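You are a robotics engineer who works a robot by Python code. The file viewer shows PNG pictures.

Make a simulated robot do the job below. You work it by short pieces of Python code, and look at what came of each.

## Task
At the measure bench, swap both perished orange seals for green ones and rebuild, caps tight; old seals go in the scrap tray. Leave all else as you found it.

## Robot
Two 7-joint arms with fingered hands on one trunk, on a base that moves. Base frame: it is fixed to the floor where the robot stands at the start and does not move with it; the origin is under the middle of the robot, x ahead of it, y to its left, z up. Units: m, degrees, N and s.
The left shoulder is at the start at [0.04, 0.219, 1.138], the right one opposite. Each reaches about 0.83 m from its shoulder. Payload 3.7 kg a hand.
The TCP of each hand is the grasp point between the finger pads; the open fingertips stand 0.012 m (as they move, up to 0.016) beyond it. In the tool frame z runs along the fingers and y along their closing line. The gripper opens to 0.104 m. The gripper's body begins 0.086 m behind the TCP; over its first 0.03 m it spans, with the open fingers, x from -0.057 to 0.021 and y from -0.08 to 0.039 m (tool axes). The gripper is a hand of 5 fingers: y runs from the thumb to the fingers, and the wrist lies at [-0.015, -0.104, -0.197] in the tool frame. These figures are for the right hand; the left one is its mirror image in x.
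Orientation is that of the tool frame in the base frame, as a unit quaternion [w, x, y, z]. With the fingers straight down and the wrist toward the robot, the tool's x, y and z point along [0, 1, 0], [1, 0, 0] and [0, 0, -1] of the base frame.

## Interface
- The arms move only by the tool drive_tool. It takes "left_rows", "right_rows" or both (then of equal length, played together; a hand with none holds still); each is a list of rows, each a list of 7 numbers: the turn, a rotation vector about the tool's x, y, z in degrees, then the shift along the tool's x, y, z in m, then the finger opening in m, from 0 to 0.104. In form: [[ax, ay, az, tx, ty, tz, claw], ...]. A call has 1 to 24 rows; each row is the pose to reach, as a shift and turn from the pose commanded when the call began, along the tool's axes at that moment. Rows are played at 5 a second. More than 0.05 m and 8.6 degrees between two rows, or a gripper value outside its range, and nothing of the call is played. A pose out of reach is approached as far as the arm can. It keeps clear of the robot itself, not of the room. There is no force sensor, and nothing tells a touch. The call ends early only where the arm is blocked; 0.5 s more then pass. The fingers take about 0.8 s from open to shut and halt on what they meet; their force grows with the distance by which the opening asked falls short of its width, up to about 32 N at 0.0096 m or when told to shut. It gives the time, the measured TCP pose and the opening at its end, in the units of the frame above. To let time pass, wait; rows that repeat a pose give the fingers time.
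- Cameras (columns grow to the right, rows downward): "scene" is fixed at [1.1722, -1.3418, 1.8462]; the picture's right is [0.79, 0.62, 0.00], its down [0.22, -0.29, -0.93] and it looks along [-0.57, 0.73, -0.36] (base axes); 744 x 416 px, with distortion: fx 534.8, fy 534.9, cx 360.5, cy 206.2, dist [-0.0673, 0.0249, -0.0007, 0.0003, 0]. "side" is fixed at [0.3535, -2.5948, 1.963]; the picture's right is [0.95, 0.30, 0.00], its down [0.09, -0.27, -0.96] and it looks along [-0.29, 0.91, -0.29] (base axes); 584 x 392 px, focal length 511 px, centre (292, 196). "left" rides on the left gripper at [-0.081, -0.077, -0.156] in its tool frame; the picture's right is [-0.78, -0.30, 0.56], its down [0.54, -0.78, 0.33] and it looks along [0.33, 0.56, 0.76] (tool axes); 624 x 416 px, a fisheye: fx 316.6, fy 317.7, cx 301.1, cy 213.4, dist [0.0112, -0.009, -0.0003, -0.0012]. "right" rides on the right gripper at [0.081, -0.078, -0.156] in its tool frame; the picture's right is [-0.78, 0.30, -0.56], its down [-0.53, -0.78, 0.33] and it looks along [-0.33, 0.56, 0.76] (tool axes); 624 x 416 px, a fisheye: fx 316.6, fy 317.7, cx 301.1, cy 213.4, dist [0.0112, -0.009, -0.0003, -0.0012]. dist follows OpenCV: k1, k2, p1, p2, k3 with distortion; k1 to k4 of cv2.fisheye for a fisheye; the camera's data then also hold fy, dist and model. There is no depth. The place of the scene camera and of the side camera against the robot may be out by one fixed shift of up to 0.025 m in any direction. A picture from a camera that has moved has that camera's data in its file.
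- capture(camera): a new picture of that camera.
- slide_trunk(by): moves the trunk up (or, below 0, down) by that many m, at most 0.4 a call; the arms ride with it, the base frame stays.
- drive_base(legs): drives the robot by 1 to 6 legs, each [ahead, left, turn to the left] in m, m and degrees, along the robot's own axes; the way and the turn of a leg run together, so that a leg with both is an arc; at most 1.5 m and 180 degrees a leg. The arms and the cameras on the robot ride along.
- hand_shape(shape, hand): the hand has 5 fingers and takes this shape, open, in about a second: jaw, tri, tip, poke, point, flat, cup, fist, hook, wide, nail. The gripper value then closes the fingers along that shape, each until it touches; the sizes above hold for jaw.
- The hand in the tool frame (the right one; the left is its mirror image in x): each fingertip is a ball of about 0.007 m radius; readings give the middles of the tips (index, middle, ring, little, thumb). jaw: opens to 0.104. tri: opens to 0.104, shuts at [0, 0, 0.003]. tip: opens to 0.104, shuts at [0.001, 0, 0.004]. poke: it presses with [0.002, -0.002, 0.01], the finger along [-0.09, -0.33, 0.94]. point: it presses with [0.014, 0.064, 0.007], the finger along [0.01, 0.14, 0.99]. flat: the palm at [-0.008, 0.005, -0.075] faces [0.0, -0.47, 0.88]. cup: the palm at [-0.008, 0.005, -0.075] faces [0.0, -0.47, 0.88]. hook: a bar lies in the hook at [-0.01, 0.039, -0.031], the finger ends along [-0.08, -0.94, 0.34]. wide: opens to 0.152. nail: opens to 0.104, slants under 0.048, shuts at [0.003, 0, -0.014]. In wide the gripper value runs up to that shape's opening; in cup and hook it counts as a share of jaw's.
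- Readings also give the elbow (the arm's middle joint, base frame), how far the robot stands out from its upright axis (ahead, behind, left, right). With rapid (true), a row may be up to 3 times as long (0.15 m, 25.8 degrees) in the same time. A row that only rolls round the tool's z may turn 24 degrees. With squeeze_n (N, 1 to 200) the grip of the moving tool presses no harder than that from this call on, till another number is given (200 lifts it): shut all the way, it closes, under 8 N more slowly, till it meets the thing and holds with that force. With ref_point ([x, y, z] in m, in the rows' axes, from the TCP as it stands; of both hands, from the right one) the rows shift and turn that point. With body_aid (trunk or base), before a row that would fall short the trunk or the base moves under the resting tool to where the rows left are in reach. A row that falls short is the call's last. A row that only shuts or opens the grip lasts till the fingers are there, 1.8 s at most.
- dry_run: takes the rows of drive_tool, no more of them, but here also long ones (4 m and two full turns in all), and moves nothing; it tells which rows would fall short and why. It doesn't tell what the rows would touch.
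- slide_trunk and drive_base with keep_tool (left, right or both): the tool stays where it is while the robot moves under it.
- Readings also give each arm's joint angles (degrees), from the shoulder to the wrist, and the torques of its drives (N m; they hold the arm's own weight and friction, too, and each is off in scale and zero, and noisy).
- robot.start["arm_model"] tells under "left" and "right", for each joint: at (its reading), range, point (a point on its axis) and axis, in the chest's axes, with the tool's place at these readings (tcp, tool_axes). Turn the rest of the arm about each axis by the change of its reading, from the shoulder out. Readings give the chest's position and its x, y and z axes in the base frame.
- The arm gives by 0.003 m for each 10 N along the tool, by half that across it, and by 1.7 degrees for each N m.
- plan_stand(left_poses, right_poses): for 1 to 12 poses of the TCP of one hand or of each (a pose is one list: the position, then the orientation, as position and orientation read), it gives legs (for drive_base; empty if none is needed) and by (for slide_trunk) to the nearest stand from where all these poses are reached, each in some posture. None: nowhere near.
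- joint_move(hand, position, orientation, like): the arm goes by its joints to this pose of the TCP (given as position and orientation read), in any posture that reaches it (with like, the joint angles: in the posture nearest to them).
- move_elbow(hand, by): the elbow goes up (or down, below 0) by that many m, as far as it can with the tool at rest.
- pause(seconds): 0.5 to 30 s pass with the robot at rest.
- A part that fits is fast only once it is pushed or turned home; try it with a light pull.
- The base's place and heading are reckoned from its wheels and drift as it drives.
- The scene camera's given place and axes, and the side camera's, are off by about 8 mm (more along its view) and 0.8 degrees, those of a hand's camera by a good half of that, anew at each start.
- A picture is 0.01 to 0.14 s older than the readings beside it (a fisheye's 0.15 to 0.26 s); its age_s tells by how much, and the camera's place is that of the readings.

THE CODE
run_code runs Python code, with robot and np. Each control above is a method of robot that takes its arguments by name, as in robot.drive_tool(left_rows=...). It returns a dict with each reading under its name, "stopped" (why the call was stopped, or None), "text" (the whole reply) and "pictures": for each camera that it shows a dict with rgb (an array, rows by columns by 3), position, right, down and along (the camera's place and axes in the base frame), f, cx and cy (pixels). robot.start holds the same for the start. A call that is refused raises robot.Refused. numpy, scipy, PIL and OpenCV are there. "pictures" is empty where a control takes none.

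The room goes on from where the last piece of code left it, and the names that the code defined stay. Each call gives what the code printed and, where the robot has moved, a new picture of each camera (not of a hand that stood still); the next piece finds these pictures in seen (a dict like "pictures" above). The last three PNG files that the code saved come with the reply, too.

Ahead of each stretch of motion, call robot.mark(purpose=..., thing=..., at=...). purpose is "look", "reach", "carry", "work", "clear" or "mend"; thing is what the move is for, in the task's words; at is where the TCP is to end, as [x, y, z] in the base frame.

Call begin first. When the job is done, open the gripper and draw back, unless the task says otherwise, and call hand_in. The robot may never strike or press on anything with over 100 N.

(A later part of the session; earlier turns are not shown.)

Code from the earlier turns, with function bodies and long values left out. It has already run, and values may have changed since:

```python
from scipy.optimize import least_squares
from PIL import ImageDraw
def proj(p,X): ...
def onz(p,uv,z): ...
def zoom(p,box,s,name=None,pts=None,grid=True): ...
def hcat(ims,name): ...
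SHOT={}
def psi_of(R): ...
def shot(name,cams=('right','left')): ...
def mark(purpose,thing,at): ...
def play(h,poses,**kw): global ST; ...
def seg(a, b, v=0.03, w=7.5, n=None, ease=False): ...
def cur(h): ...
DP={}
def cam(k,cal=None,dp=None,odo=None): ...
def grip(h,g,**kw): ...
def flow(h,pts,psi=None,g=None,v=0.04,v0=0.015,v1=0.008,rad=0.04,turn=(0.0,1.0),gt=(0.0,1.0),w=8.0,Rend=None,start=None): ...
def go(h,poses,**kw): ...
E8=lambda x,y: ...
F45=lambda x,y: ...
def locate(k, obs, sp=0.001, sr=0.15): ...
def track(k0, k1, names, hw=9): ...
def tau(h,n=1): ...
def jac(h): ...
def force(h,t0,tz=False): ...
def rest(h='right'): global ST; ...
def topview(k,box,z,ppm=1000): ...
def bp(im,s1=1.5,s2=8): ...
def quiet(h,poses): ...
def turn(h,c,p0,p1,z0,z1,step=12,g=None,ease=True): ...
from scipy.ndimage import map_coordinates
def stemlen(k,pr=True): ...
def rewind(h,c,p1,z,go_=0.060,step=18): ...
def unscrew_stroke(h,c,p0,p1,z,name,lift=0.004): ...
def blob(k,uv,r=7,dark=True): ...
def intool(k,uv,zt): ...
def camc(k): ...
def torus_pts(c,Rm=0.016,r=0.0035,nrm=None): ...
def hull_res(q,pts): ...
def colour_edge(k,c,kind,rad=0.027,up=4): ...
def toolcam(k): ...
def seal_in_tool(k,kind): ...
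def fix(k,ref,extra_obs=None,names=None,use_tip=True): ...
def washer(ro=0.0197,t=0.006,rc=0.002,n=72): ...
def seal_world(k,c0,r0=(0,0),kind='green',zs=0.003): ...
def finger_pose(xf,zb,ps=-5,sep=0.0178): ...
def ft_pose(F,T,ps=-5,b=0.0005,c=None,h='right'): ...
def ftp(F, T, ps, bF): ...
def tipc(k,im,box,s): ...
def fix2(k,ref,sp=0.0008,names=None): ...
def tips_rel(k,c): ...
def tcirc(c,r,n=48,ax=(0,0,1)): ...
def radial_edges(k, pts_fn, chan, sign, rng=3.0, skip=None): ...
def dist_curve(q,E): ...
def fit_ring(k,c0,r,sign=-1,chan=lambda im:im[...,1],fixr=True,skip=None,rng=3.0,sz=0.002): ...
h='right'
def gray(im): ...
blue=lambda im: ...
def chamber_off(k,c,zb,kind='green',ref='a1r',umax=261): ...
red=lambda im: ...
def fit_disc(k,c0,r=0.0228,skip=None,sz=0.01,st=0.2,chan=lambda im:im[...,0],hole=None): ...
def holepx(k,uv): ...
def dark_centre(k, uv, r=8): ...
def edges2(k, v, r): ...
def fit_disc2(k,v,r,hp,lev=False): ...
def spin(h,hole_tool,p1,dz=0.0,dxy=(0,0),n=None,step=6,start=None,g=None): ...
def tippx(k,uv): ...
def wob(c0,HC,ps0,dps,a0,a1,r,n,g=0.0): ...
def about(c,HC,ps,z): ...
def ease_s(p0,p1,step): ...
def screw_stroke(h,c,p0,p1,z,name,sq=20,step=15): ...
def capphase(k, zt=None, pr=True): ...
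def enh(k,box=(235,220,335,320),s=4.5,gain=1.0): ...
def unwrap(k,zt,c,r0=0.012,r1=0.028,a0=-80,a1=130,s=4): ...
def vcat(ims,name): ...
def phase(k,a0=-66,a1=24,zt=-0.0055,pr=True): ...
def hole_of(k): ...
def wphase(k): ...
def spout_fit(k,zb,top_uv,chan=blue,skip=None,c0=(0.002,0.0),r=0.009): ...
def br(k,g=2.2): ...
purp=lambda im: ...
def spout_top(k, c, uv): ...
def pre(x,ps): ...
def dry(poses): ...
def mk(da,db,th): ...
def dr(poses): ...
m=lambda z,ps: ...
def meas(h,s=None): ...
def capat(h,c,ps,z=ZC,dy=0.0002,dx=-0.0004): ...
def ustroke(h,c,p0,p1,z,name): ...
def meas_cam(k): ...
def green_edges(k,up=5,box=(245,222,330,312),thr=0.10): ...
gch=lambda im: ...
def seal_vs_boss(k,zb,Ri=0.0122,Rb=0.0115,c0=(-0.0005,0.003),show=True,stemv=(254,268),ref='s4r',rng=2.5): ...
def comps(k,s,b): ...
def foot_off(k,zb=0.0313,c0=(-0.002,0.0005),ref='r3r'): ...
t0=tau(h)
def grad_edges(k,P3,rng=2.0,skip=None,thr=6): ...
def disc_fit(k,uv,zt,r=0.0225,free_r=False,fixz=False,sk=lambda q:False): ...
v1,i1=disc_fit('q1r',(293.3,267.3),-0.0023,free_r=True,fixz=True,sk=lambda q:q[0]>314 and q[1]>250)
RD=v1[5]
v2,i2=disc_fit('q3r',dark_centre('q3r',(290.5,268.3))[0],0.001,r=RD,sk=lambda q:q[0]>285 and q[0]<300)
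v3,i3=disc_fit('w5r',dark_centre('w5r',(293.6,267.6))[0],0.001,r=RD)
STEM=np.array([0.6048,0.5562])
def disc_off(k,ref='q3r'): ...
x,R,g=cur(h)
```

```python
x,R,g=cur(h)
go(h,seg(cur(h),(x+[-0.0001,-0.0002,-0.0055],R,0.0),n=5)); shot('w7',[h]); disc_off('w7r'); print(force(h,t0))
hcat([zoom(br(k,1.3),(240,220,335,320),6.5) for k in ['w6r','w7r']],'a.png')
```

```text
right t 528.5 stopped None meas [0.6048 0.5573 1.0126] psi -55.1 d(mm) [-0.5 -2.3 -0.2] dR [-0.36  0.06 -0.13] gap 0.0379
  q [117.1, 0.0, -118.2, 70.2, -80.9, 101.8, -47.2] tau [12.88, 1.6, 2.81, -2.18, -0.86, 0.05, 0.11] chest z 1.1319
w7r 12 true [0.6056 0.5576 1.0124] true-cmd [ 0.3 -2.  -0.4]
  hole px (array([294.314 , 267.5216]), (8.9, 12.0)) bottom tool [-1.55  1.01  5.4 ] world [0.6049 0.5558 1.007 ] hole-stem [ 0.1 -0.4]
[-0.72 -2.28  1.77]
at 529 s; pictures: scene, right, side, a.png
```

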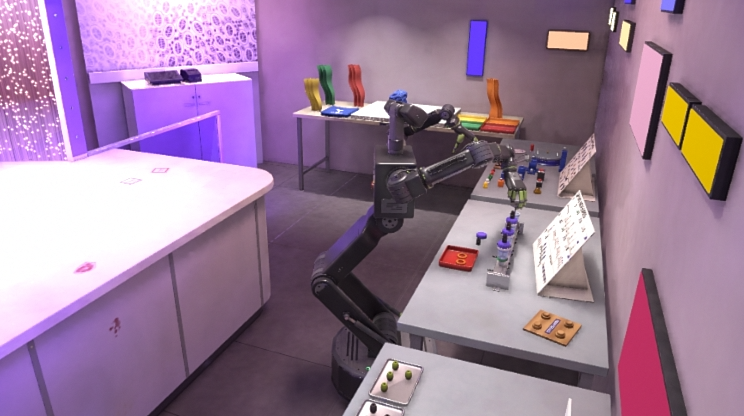

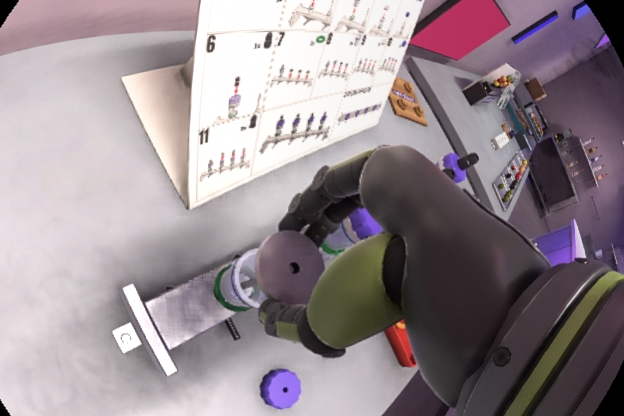

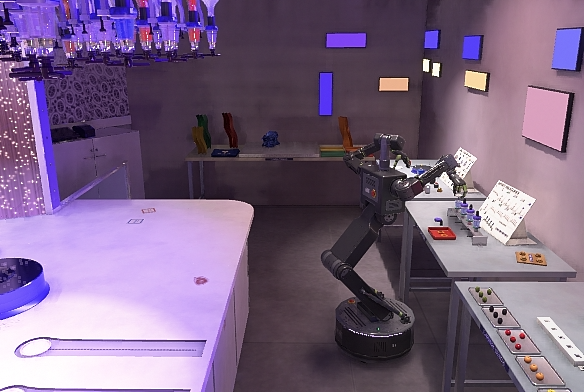

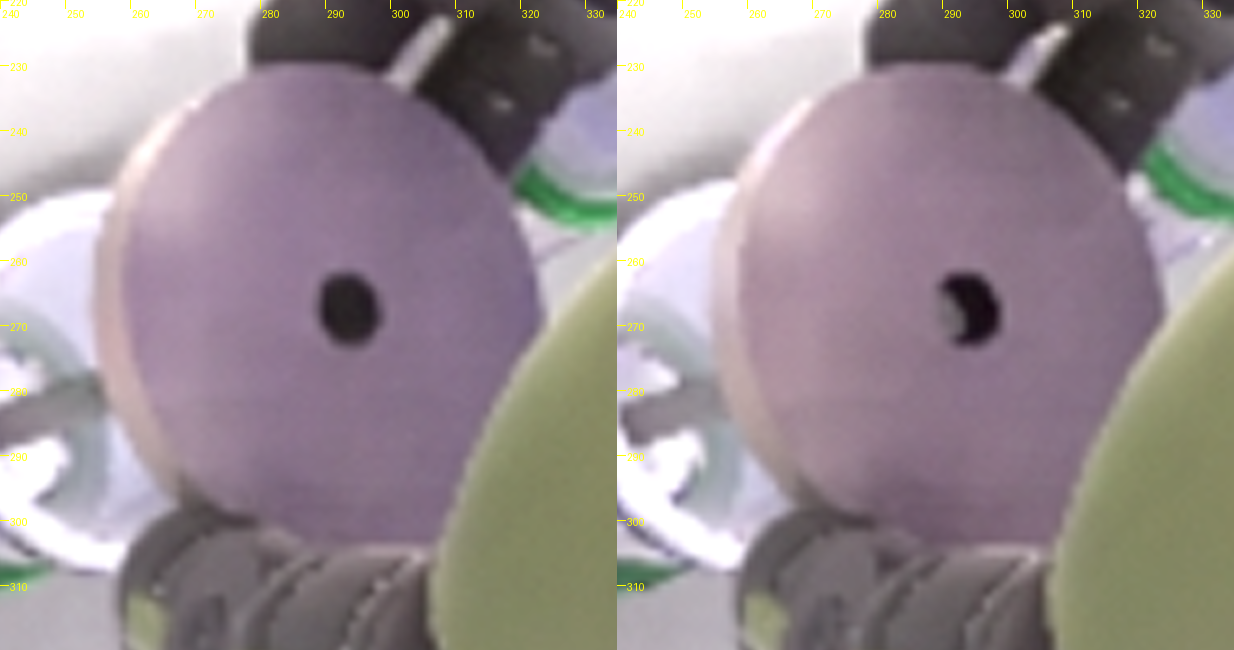

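```python
x,R,g=cur(h)
p=seg(cur(h),(x+[-0.0002,-0.0008,-0.003],R,0.0),n=2); p+=seg(p[-1],(x+[-0.0002,-0.0008,-0.014],R,0.0),n=4)
go(h,p); shot('w8',[h]); fix2('w8r','q3r'); print(force(h,t0))
hcat([zoom(br(k,1.3),(240,220,335,320),6.5) for k in ['w7r','w8r']],'a.png')
```

```text
right t 530.0 stopped None meas [0.6049 0.5565 0.9992] psi -55.0 d(mm) [-0.2 -2.2  0.4] dR [-0.26  0.19  0.02] gap 0.0381
  q [116.1, 0.3, -118.6, 71.5, -81.5, 100.6, -45.8] tau [13.51, 3.29, 2.64, -2.05, -0.93, 0.56, 0.07] chest z 1.1318
w8r 11 true [0.6055 0.5571 0.9995] true-cmd [ 0.4 -1.6  0.7]
[-0.2  -0.1   0.29]
at 530 s; pictures: scene, right, side, a.png
```

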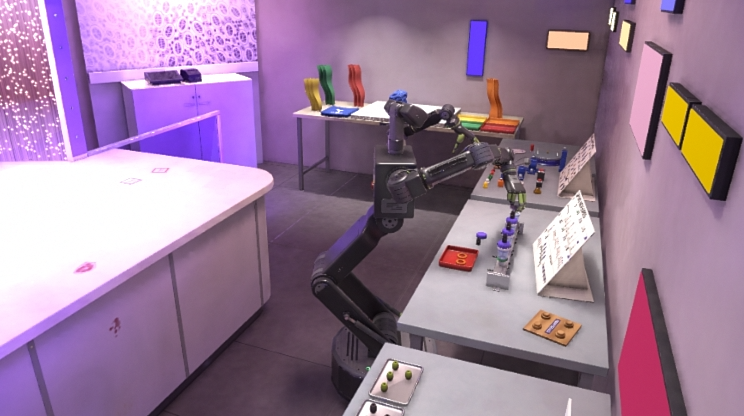

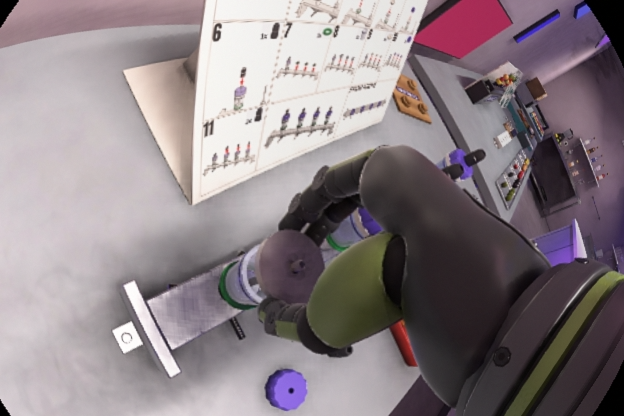

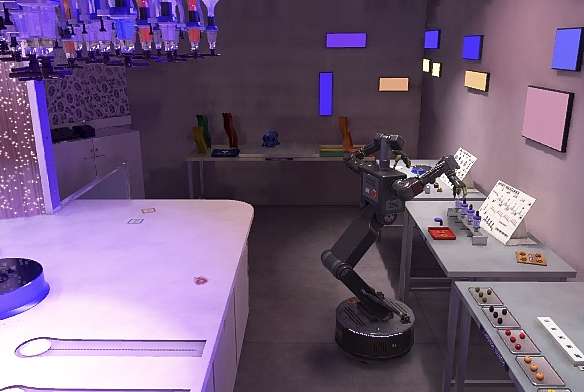

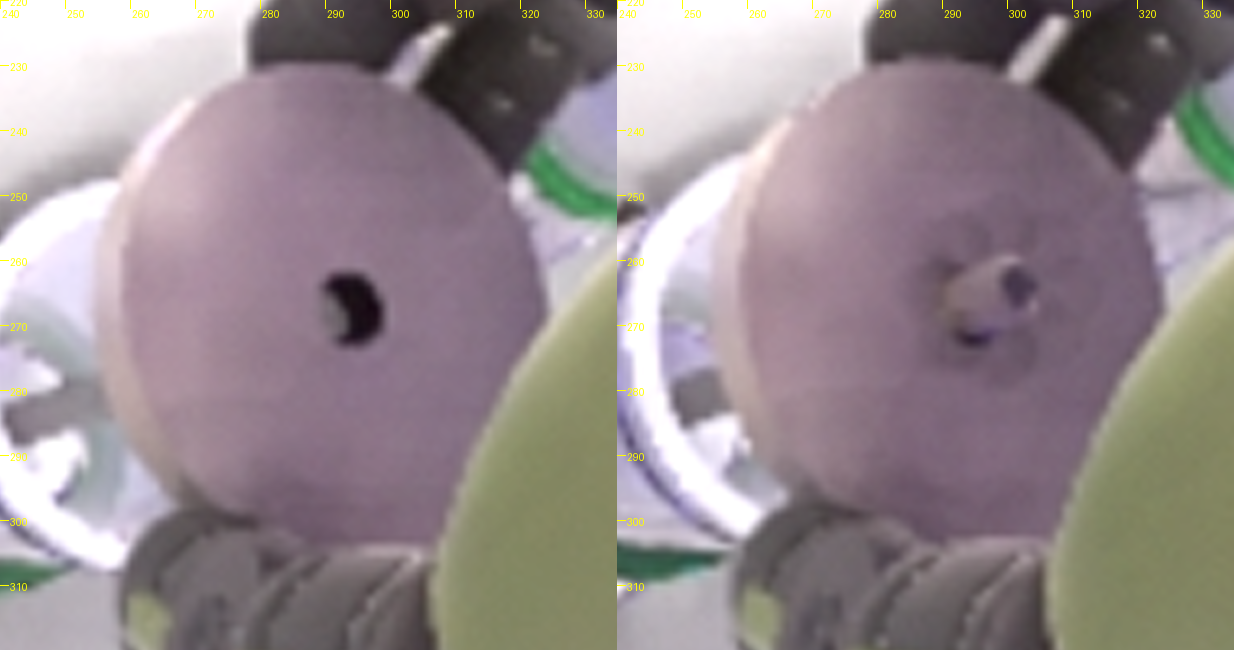

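```python
x,R,g=cur(h)
zs=[0.995,0.990,0.985,0.981,0.9787,0.9773]
go(h,[(np.r_[x[0]-0.0001,x[1]-0.0001,z],R,0.0) for z in zs]); shot('w9',[h]); fix2('w9r','q1r'); print(force(h,t0))
hcat([zoom(br(k,1.3),(230,220,335,320),6) for k in ['q1r','w8r','w9r']],'a.png')
```

```text
right t 531.7 stopped None meas [0.6046 0.5588 0.9771] psi -55.1 d(mm) [-0.4  0.2 -0.2] dR [-0.28  0.31 -0.13] gap 0.0359
  q [113.9, -0.2, -119.5, 71.6, -82.6, 99.1, -44.3] tau [13.02, 1.72, 2.62, -1.92, -0.66, 0.46, 0.05] chest z 1.1318
w9r 11 true [0.6052 0.5583 0.9774] true-cmd [ 0.2 -0.3  0.1]
[ 0.62 -0.73  1.19]
at 532 s; pictures: scene, right, side, a.png
```

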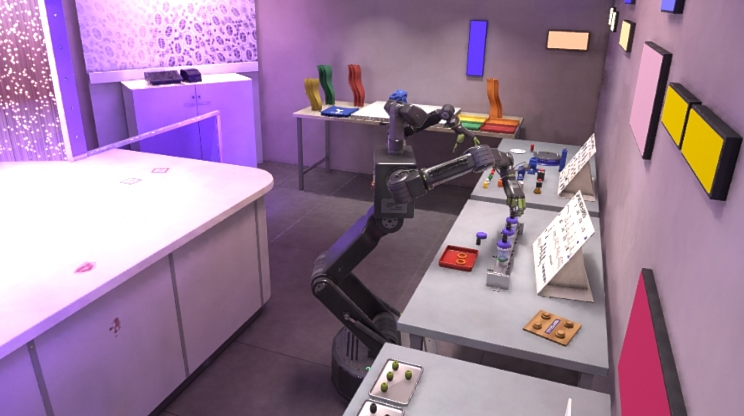

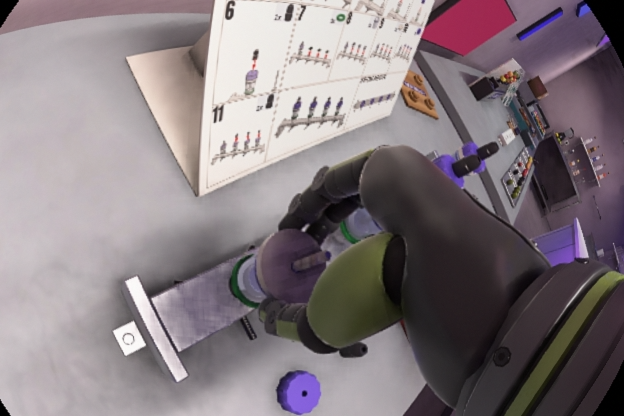

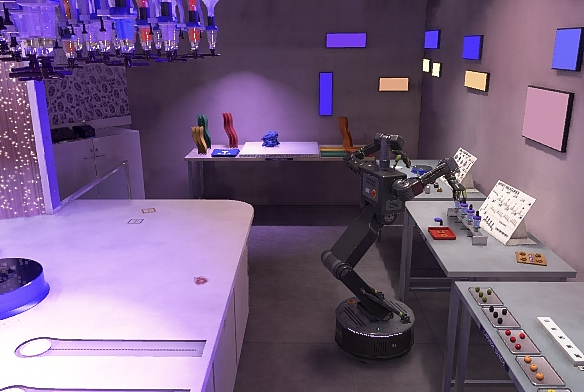

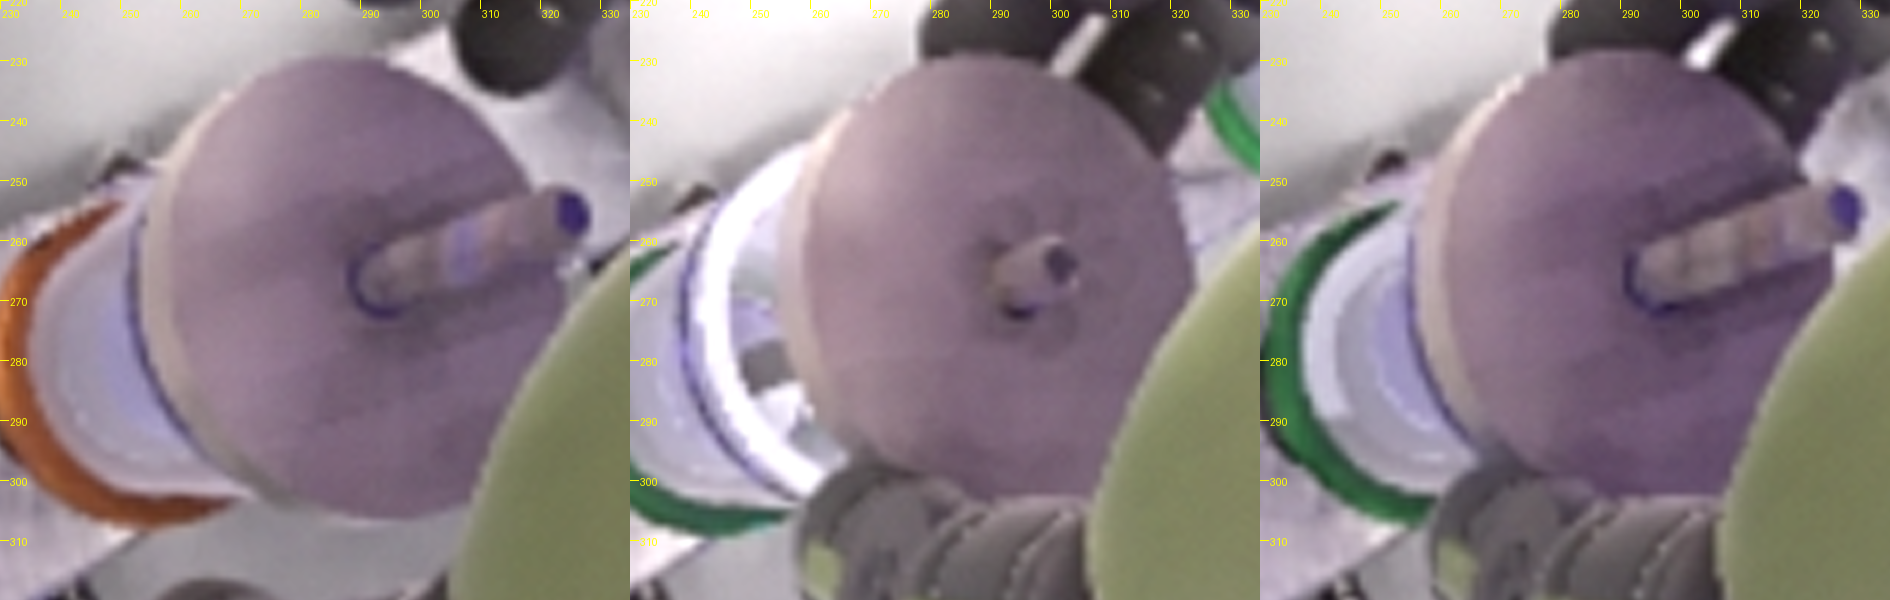

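```python
mark('clear','disc on measure 1',[0.605,0.558,0.978])
grip(h,0.064); shot('x1',[h]); fix2('x1r','q1r')
for k,z,uv in [('v7r',0.8735,(324.5,394)),('v3r',0.8735,(311,397)),('x1r',0.8675,(304.5,393.5)),('w8r',0.8675,(291,390.5))]:
    q=blob(k,uv,r=5); print(k,q,onz(cam(k),q,z))
hcat([zoom(br(k,1.3),(230,220,335,320),6) for k in ['q1r','x1r']]+[zoom(br('x1r',1.0),(270,360,330,416),10)],'a.png')
print([ (k,SHOT[k]['cmd'][0],psi_of(SHOT[k]['cmd'][1]).round(0)) for k in ['p0r','p1r','p2r','p3r','o9r','o8r','i1r','i2r','i3r','i4r','i5r','i6r','i7r','i8r','i9r','j1r','j2r','j3r']])
```

```text
right t 533.2 stopped None meas [0.6046 0.5586 0.9769] psi -55.1 d(mm) [-0.4 -0.  -0.4] dR [-0.28  0.31 -0.13] gap 0.0625
  q [113.9, -0.1, -119.5, 71.7, -82.6, 99.1, -44.3] tau [13.71, 2.78, 2.58, -2.05, -0.84, 0.6, 0.03] chest z 1.1318
  tips [[0.0092, 0.0393, 0.0039], [-0.0093, 0.0386, 0.0039], [-0.0005, -0.0403, 0.0023]]
x1r 11 true [0.6051 0.5588 0.9766] true-cmd [ 0.1  0.1 -0.7]
v7r [324.0599 393.5445] [0.4775 0.5393 0.8735]
v3r [309.837  396.5628] [0.4778 0.5393 0.8735]
x1r [304.7173 392.4497] [0.4797 0.5407 0.8675]
w8r [290.7444 390.226 ] [0.4809 0.5404 0.8675]
[('p0r', array([0.6054, 0.5577, 0.9935]), np.float64(-90.0)), ('p1r', array([0.6051, 0.5577, 0.9985]), np.float64(25.0)), ('p2r', array([0.4753, 0.5417, 0.8609]), np.float64(-55.0)), ('p3r', array([0.4753, 0.5417, 0.8609]), np.float64(-55.0)), ('o9r', array([0.6058, 0.5572, 0.9929]), np.float64(67.0)), ('o8r', array([0.6058, 0.5572, 0.9924]), np.float64(67.0)), ('i1r', array([0.4747, 0.4895, 0.876 ]), np.float64(-20.0)), ('i2r', array([0.4722, 0.4899, 0.8775]), np.float64(-20.0)), ('i3r', array([0.4722, 0.4899, 0.8955]), np.float64(-20.0)), ('i4r', array([0.4722, 0.4899, 0.8955]), np.float64(-20.0)), ('i5r', array([0.5998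, 0.3181, 1.0228]), np.float64(-20.0)), ('i6r', array([0.5993, 0.3171, 1.0145]), np.float64(-20.0)), ('i7r', array([0.5997, 0.3183, 1.0102]), np.float64(-20.0)), ('i8r', array([0.5996, 0.3181, 0.9785]), np.float64(-20.0)), ('i9r', array([0.5996, 0.3181, 0.9785]), np.float64(-20.0)), ('j1r', array([0.473 , 0.4902, 0.863 ]), np.float64(-20.0)), ('j2r', array([0.473 , 0.4902, 0.863 ]), np.float64(-20.0)), ('j3r', array([0.6002, 0.315 , 1.0272]), np.float64(-20.0))]
at 533 s; pictures: scene, right, side, a.png
```

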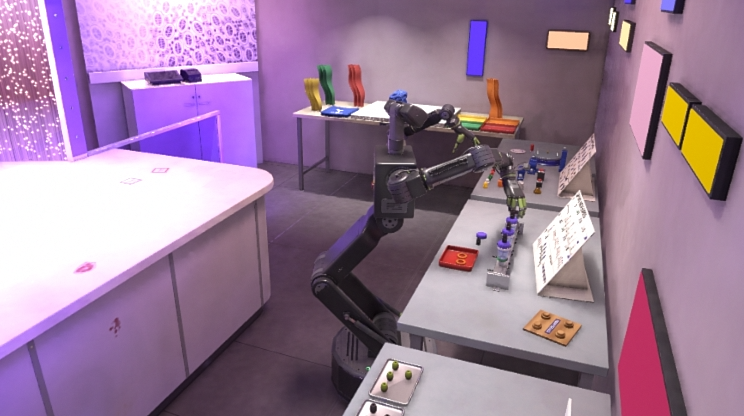

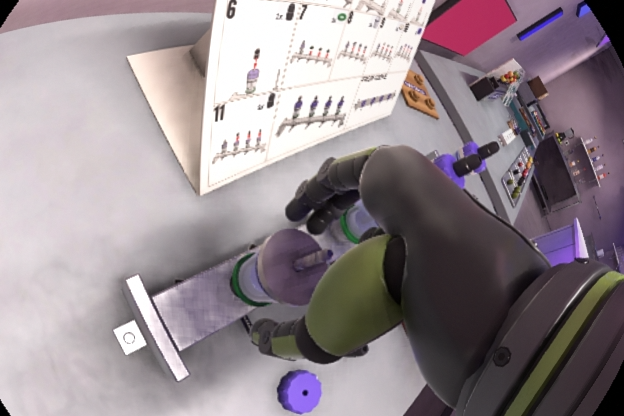

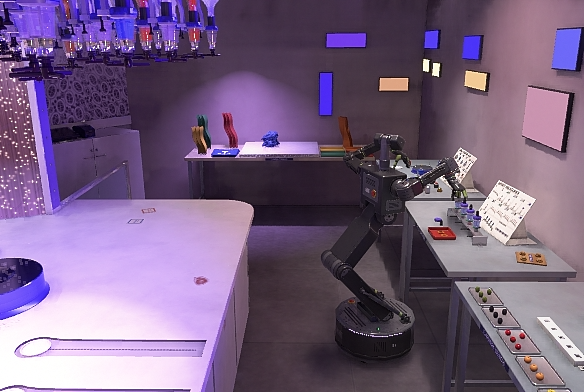

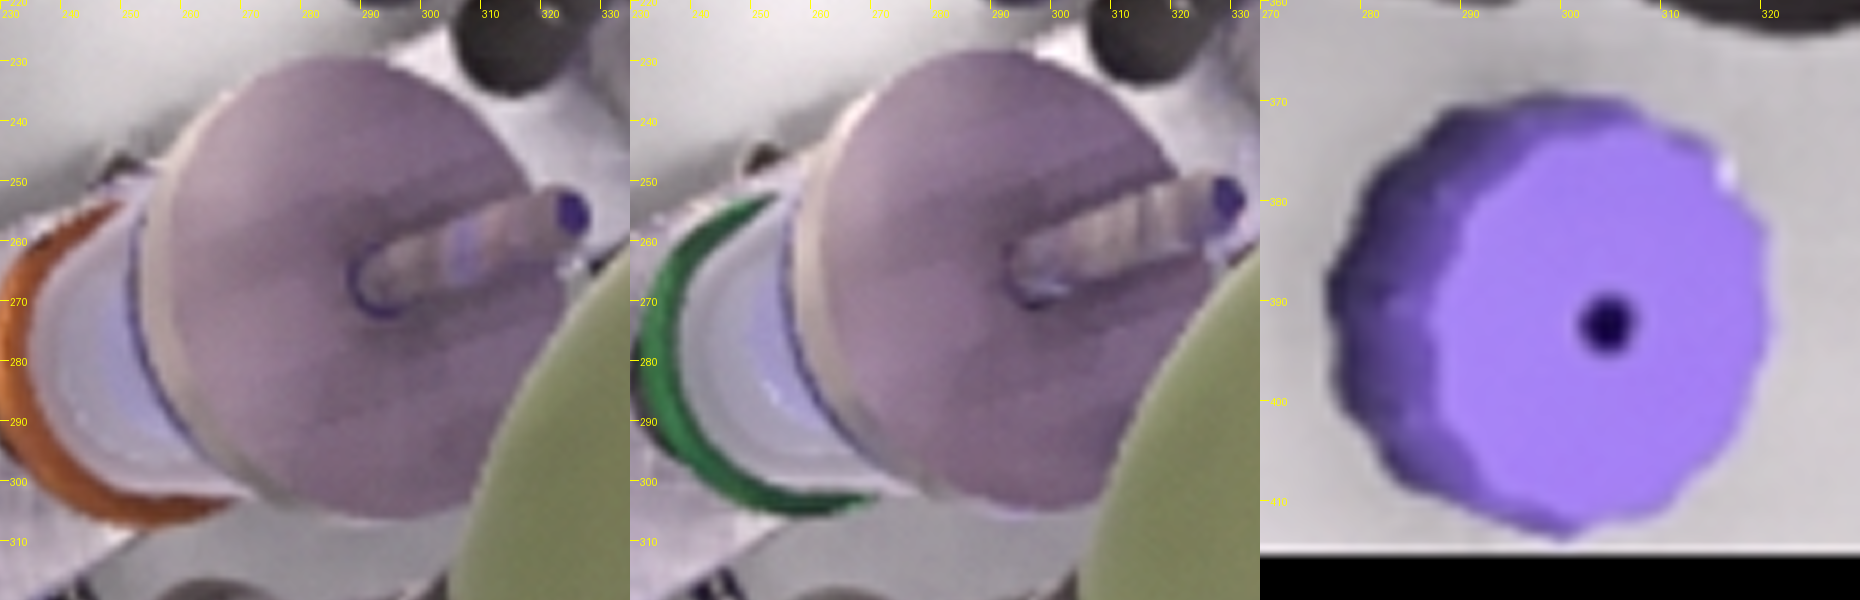

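```python
x,R,g=cur(h); tg=np.array([0.4808,0.5428,0.8660])
mark('reach','cap of measure 1',[0.4802,0.5405,0.864])
p=flow(h,[[x[0],x[1],1.05],[tg[0],tg[1],1.0],tg],psi=-55,g=0.064,rad=0.025,v=0.04,v1=0.005)
print(len(p),quiet(h,p))
go(h,p); rest(); shot('x2',[h]); DP['x2r']=np.zeros(6)
q=blob('x2r',(293,268),r=9); print(q, intool('x2r',q,meas(h)[0][2]-0.8675)*1000)
for k in ['j1r','j2r','j3r','p1r','p2r']: print(k,hole_of(k),cam(k)['tool'][0],SHOT[k]['tips'][[0,1,4]].tolist())
hcat([zoom(br(k,1.4),(235,215,355,325),4) for k in ['j1r','j2r','p2r','x2r']],'a.png')
```

```text
13 True
right t 536.1 stopped None meas [0.4796 0.5417 0.8664] psi -55.1 d(mm) [-1.2 -1.1  0.4] dR [-0.28  0.31 -0.13] gap 0.0625
  q [105.1, -1.0, -118.9, 96.9, -86.0, 96.0, -14.0] tau [12.17, 1.79, 3.03, -1.05, -0.43, 0.71, 0.05] chest z 1.1323
right t 536.6 stopped None meas [0.4797 0.5417 0.8667] psi -55.1 d(mm) [-1.1 -1.1  0.7] dR [-0.28  0.31 -0.13] gap 0.0625
  q [105.2, -1.0, -118.9, 97.0, -86.0, 96.0, -14.0] tau [12.21, 2.42, 3.11, -0.88, -0.32, 0.78, 0.02] chest z 1.1323
[295.9979 268.5814] [-2.9244  0.8378 -0.8   ]
Traceback (most recent call last):
  File "code210", line 7, in <module>
    for k in ['j1r','j2r','j3r','p1r','p2r']: print(k,hole_of(k),cam(k)['tool'][0],SHOT[k]['tips'][[0,1,4]].tolist())
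                                                      ~~~~~~~^^^
  File "code127", line 4, in hole_of
    ys,xs=np.nonzero(m); u0=xs.min(); return np.array([u0+4.5,ys[xs<u0+6].mean()])
                            ~~~~~~^^
ValueError: zero-size array to reduction operation minimum which has no identity
at 537 s; pictures: scene, right, side
```

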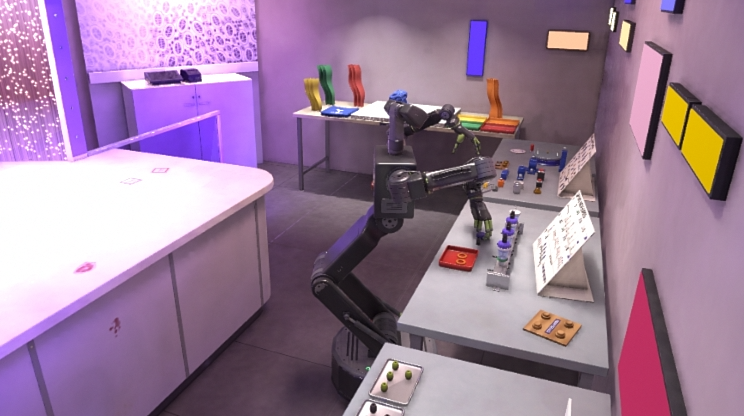

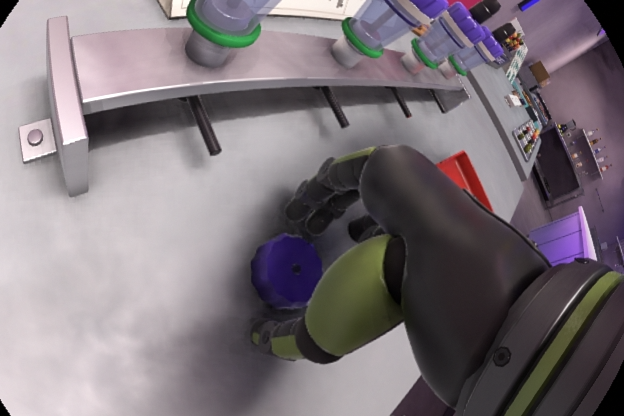

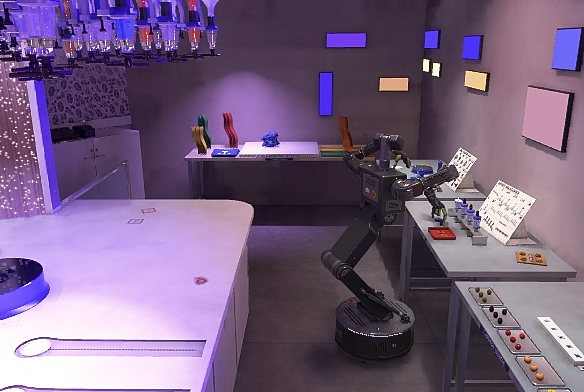

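```python
for k in ['j1r','j2r','j3r','p1r','p2r','p3r','x2r']: print(k,cam(k)['tool'][0],SHOT[k]['tips'][[0,1,4]].tolist())
hcat([zoom(br(k,1.8),(240,220,340,320),4.7) for k in ['j2r','j3r','p2r','x2r']],'a.png')
```

```text
j1r [0.4739 0.4888 0.864 ] [[0.0086, 0.0377, 0.0042], [-0.0094, 0.0379, 0.0044], [-0.0001, -0.0386, 0.0031]]
j2r [0.4741 0.4889 0.8642] [[0.0097, 0.0232, 0.004], [-0.0079, 0.0242, 0.0047], [-0.0007, -0.0293, 0.0027]]
j3r [0.6003 0.3138 1.0291] [[0.0097, 0.0232, 0.004], [-0.0092, 0.0235, 0.0049], [-0.0007, -0.0293, 0.0027]]
p1r [0.6037 0.5542 0.9979] [[0.0091, 0.0248, 0.004], [-0.0087, 0.0241, 0.0042], [-0.0006, -0.0273, 0.0027]]
p2r [0.4731 0.5396 0.8626] [[0.0091, 0.0248, 0.004], [-0.0087, 0.0241, 0.0042], [-0.0001, -0.0274, 0.0025]]
p3r [0.474  0.5394 0.8618] [[0.0086, 0.0347, 0.0046], [-0.0088, 0.0347, 0.0038], [0.0008, -0.0316, 0.0022]]
x2r [0.4797 0.5417 0.8667] [[0.0092, 0.0393, 0.0039], [-0.0093, 0.0386, 0.0039], [-0.0005, -0.0403, 0.0023]]
at 537 s; pictures: a.png
```

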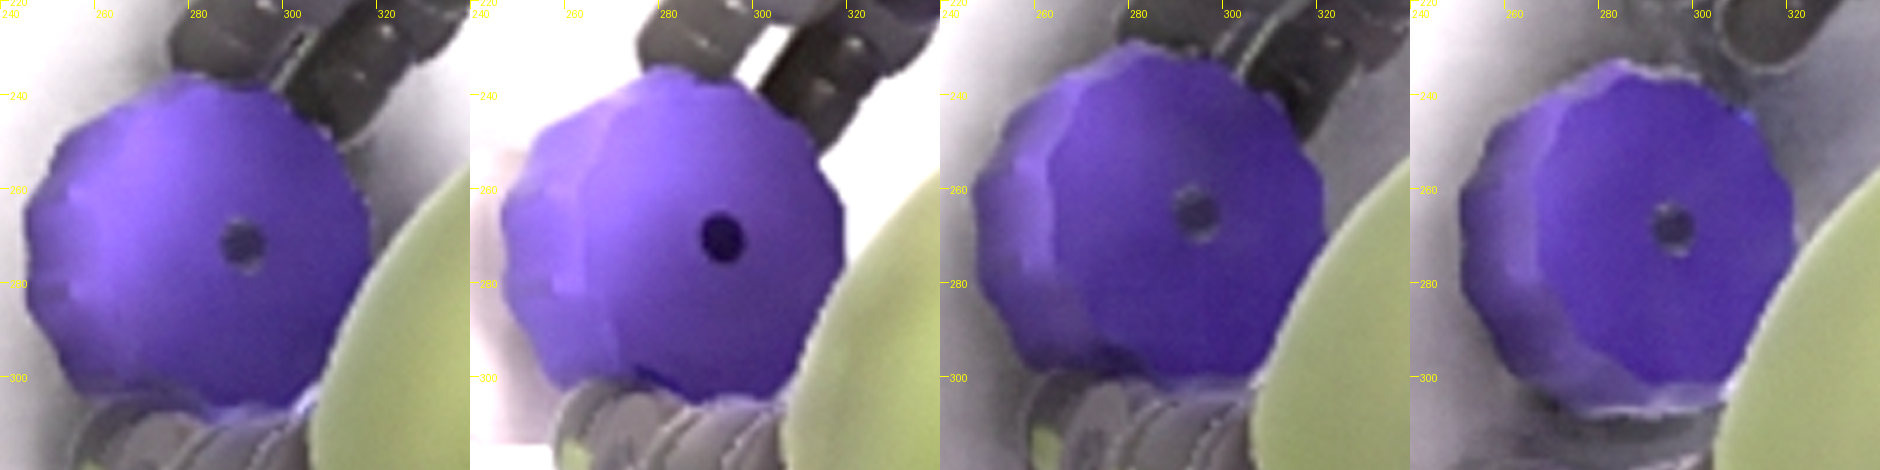

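```python
x,R,g=cur(h); xn=x+[-0.0012,-0.0022,-0.0026]
play(h,[((x+xn)/2,R,0.060),(xn,R,0.056)]); shot('x3',[h]); DP['x3r']=np.zeros(6)
q=blob('x3r',(294,268),r=9); print(q, intool('x3r',q,meas(h)[0][2]-0.8675)*1000, SHOT['x3r']['tips'][[0,1,4]])
hcat([zoom(br(k,1.8),(240,220,340,320),4.7) for k in ['j2r','x2r','x3r']],'a.png')
```

```text
right t 537.4 stopped None meas [0.4784 0.5382 0.8632] psi -55.1 d(mm) [-1.2 -2.4 -0.2] dR [-0.28  0.31 -0.13] gap 0.055
  q [105.0, -0.8, -119.2, 97.6, -86.2, 95.7, -13.5] tau [11.58, 2.39, 3.0, -0.84, -0.32, 0.78, 0.04] chest z 1.1323
[294.9305 267.988 ] [-0.3901 -0.9295 -4.3   ] [[ 0.0082  0.0335  0.0037]
 [-0.0092  0.0353  0.0035]
 [-0.0007 -0.0343  0.0037]]
at 537 s; pictures: scene, right, side, a.png
```

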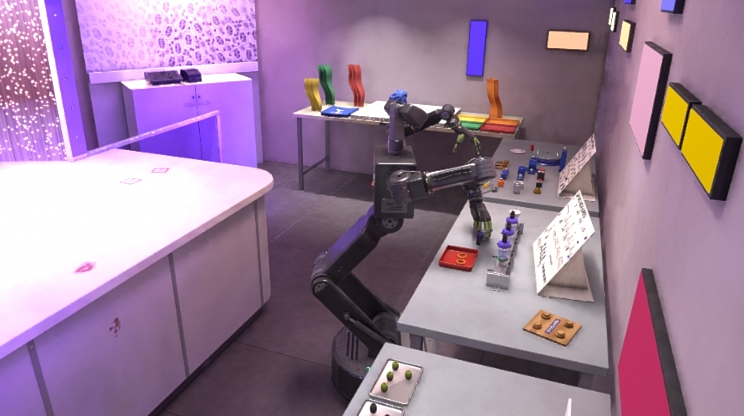

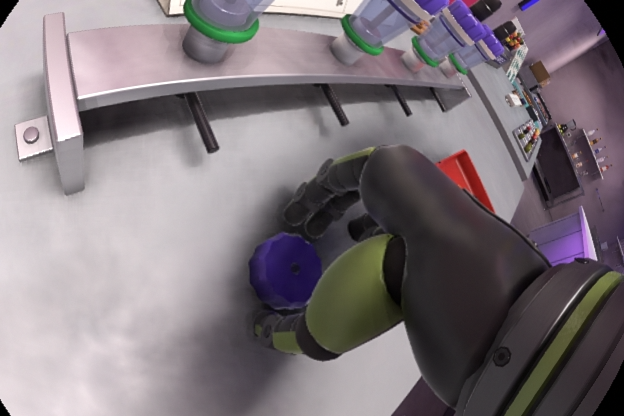

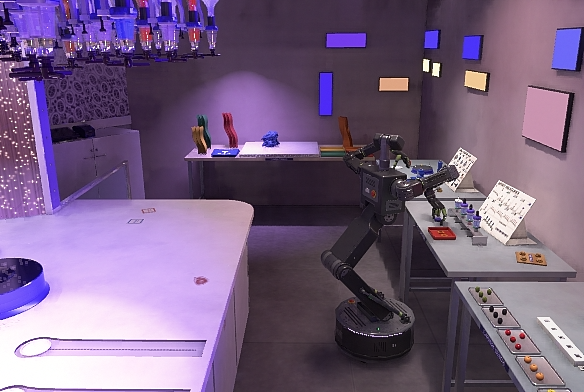

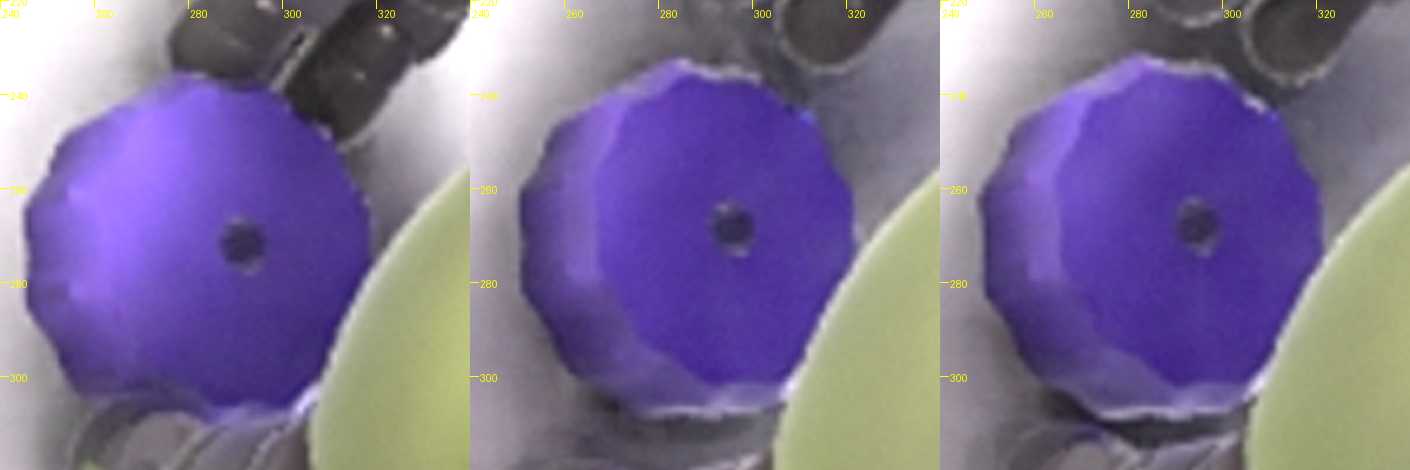

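```python
grip(h,0.0,squeeze_n=18); shot('x4',[h]); DP['x4r']=np.zeros(6)
q=blob('x4r',(294,268),r=9); print(q, intool('x4r',q,-0.0043)*1000, SHOT['x4r']['tips'][[0,1,4]])
hcat([zoom(br(k,1.8),(240,220,340,320),4.7) for k in ['j2r','x3r','x4r']],'a.png')
```

```text
right t 538.9 stopped None meas [0.4783 0.5381 0.8632] psi -55.1 d(mm) [-1.3 -2.5 -0.2] dR [-0.28  0.31 -0.13] gap 0.0371
  q [105.0, -0.8, -119.1, 97.6, -86.2, 95.7, -13.5] tau [11.73, 1.47, 3.04, -0.97, -0.38, 0.76, 0.03] chest z 1.1323
  tips [[0.009, 0.0252, 0.0046], [-0.0089, 0.0261, 0.0041], [0.0003, -0.0272, 0.0031]]
[294.1232 267.2176] [ 0.2632 -0.7711 -4.3   ] [[ 0.009   0.0252  0.0046]
 [-0.0089  0.0261  0.0041]
 [ 0.0003 -0.0272  0.0031]]
at 539 s; pictures: scene, right, side, a.png
```

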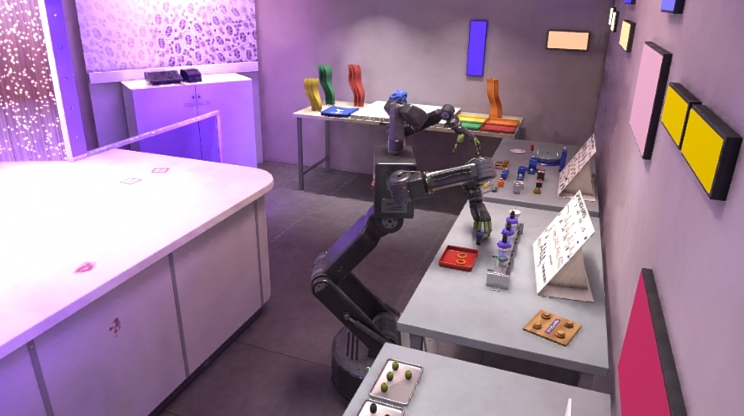

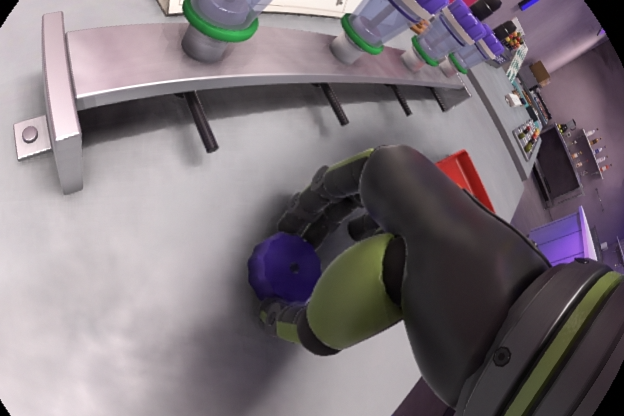

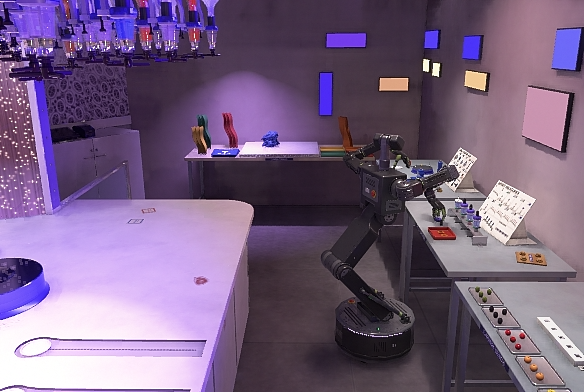

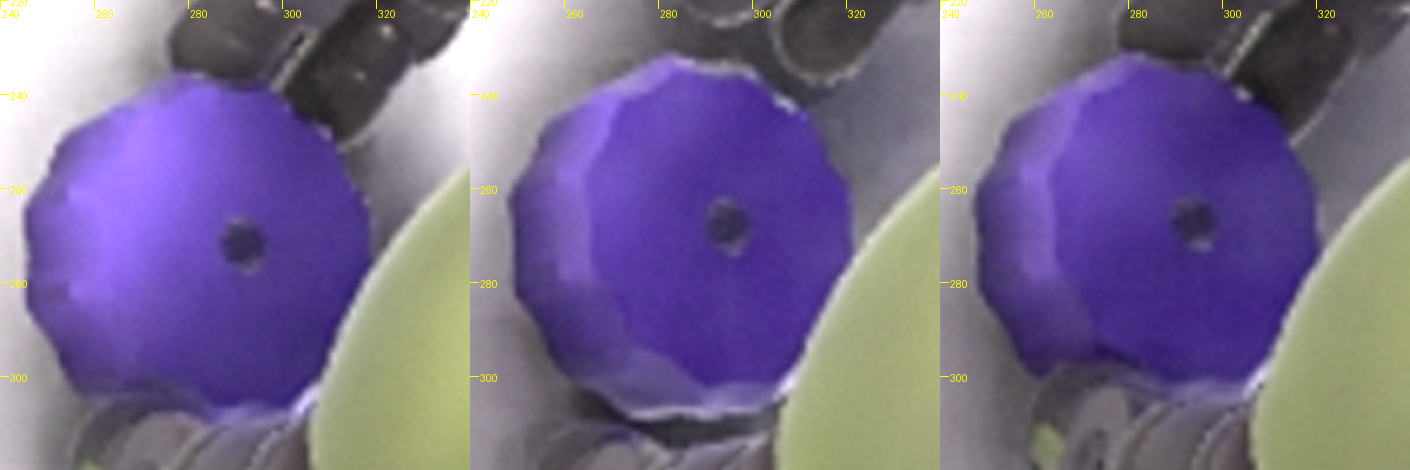

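```python
obs={'w8r':(301.6,263.8),'w9r':(327.5,254.6),'x1r':(329.3,253.3),'q1r':(325.3,255.7),'v3r':(328.5,256.5)}
for k,uv in obs.items(): print(k,onz(cam(k),np.array(uv),1.0095),onz(cam(k),np.array(uv),1.0085))
s=least_squares(lambda X:np.concatenate([proj(cam(k),X)-uv for k,uv in obs.items()]),[0.605,0.556,1.0095],x_scale=0.001); print(s.x,s.fun.round(1))
mark('carry','cap onto measure 1',[0.605,0.556,0.996])
x,R,g=cur(h); hl=np.array([0.0001,-0.0005]); c=np.array([0.6050,0.5558])-(R[:,0]*hl[0]+R[:,1]*hl[1])[:2]+[-0.0002,0.0021]
tg=np.r_[c,1.0295]; print(tg)
p=flow(h,[[x[0],x[1],0.97],[0.53,0.547,1.056],[tg[0],tg[1],1.056],tg],psi=-55,rad=0.02,v=0.04,v0=0.004,v1=0.004)
print(len(p),quiet(h,p))
go(h,p); rest(); shot('x5',[h]); t0=tau(h)
def cap_off(k,zt=-0.0043,ref='w5r'):
    x_,R_=fix2(k,ref); q=dark_centre(k,(294.5,267.2),r=7); hl=intool(k,q[0],zt); w=x_+R_@(hl+[0,0,0.0173]); print('  hole px',q,'tool',(hl*1000).round(2),'bottom world',w,'hole-stem',((w[:2]-STEM)*1000).round(1)); return w,hl
STEM=np.array([0.6050,0.5558]); cap_off('x5r')
hcat([zoom(br(k,1.3),(225,220,340,320),5.4) for k in ['j3r','x4r','x5r']],'a.png')
```

```text
w8r [0.6054 0.5563 1.0095] [0.6053 0.5555 1.0085]
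w9r [0.6047 0.5565 1.0095] [0.6046 0.5556 1.0085]
x1r [0.6049 0.5561 1.0095] [0.6047 0.5552 1.0085]
q1r [0.6051 0.5563 1.0095] [0.6049 0.5554 1.0085]
v3r [0.605  0.5561 1.0095] [0.6049 0.5553 1.0085]
[0.6051 0.5567 1.01  ] [ 0.2  0.6  0.  -0.7 -0.2 -0.1  0.1  0.1 -0.1  0.1]
[0.605  0.5574 1.0295]
13 True
right t 542.0 stopped None meas [0.604  0.556  1.0307] psi -55.1 d(mm) [-1.  -1.4  1.2] dR [-0.28  0.31 -0.13] gap 0.0369
  q [119.0, 0.1, -117.6, 69.5, -79.9, 103.0, -48.7] tau [13.31, 3.28, 2.63, -2.2, -1.0, 0.49, 0.07] chest z 1.1313
right t 542.5 stopped None meas [0.6041 0.5561 1.0305] psi -55.1 d(mm) [-0.9 -1.3  1. ] dR [-0.28  0.31 -0.13] gap 0.0369
  q [118.9, 0.1, -117.6, 69.5, -79.9, 103.0, -48.7] tau [13.02, 2.39, 2.53, -2.46, -0.97, 0.55, -0.02] chest z 1.1313
x5r 12 true [0.6048 0.5569 1.0298] true-cmd [-0.2 -0.5  0.3]
  hole px (array([293.4427, 267.7849]), (8.7, 11.0)) tool [ 0.55 -1.31 -4.3 ] bottom world [0.6045 0.5583 1.0168] hole-stem [-0.5  2.5]
at 542 s; pictures: scene, right, side, a.png
```

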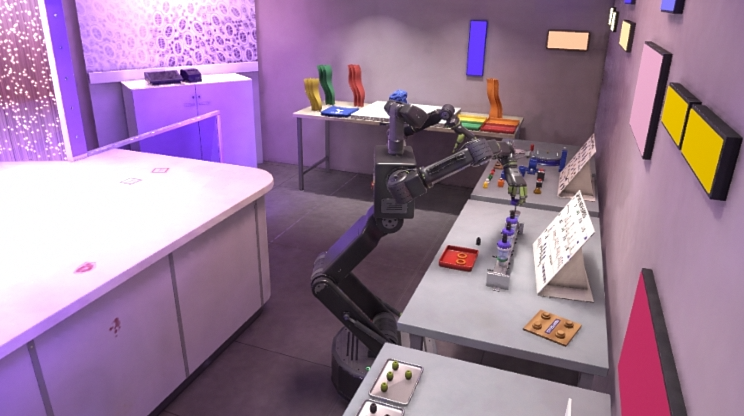

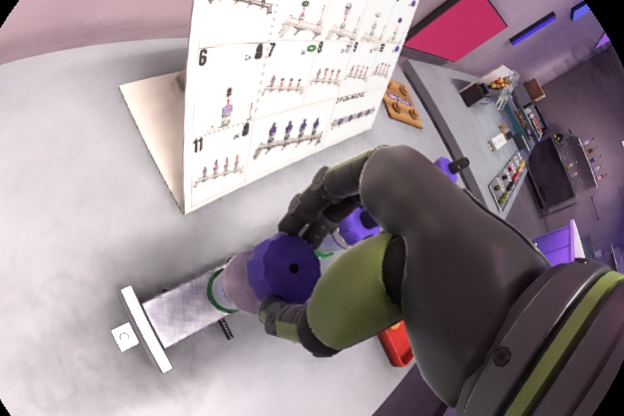

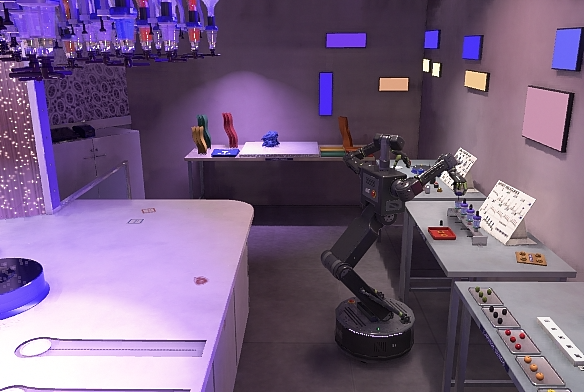

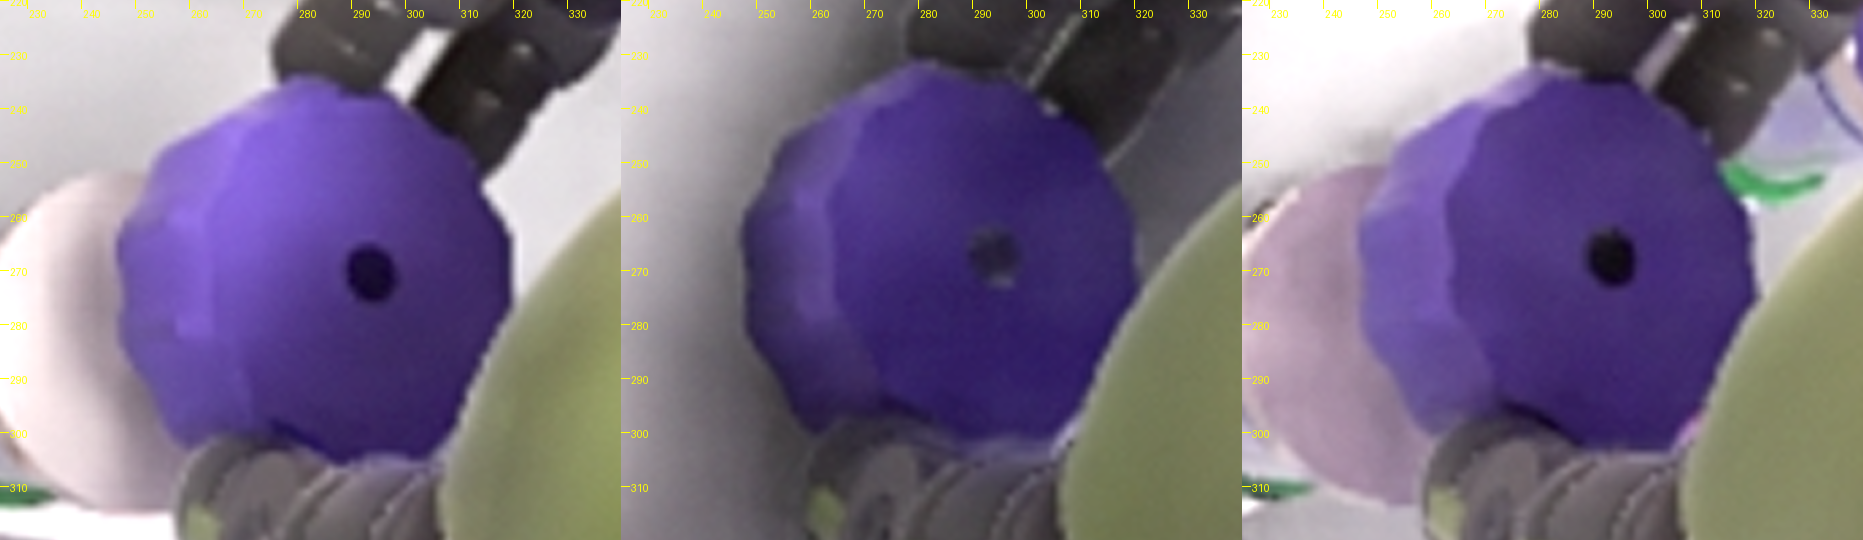

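```python
STEM=np.array([0.6050,0.5559]); print(SHOT['x5r']['tips'][[0,1,4]])
x,R,g=cur(h)
go(h,seg(cur(h),(x+[0.0003,-0.0016,-0.004],R,0.0),n=3)); rest(); shot('x6',[h]); cap_off('x6r',-0.0033); print(force(h,t0),SHOT['x6r']['tips'][[0,1,4]])
```

```text
[[ 0.009   0.0252  0.0046]
 [-0.0089  0.0261  0.0041]
 [ 0.0003 -0.0272  0.0031]]
right t 543.4 stopped None meas [0.6055 0.5558 1.0264] psi -55.1 d(mm) [ 0.2 -0.   0.9] dR [-0.28  0.31 -0.13] gap 0.0369
  q [118.6, 0.3, -117.8, 69.9, -80.1, 102.7, -48.3] tau [13.19, 2.32, 2.52, -2.48, -0.95, 0.56, -0.01] chest z 1.1313
right t 543.9 stopped None meas [0.6054 0.5559 1.0264] psi -55.1 d(mm) [0.1 0.1 0.9] dR [-0.28  0.31 -0.13] gap 0.0369
  q [118.6, 0.2, -117.8, 69.9, -80.1, 102.7, -48.3] tau [13.65, 2.71, 2.58, -2.19, -0.91, 0.57, 0.02] chest z 1.1313
x6r 12 true [0.6055 0.5564 1.0257] true-cmd [0.2 0.5 0.2]
  hole px (array([293.3479, 267.5645]), (8.5, 11.4)) tool [ 0.17 -0.72 -3.3 ] bottom world [0.6051 0.557  1.0117] hole-stem [0.1 1.1]
[ 0.12  0.02 -0.57] [[ 0.009   0.0252  0.0046]
 [-0.0089  0.0261  0.0041]
 [ 0.0003 -0.0272  0.0031]]
at 544 s; pictures: scene, right, side
```

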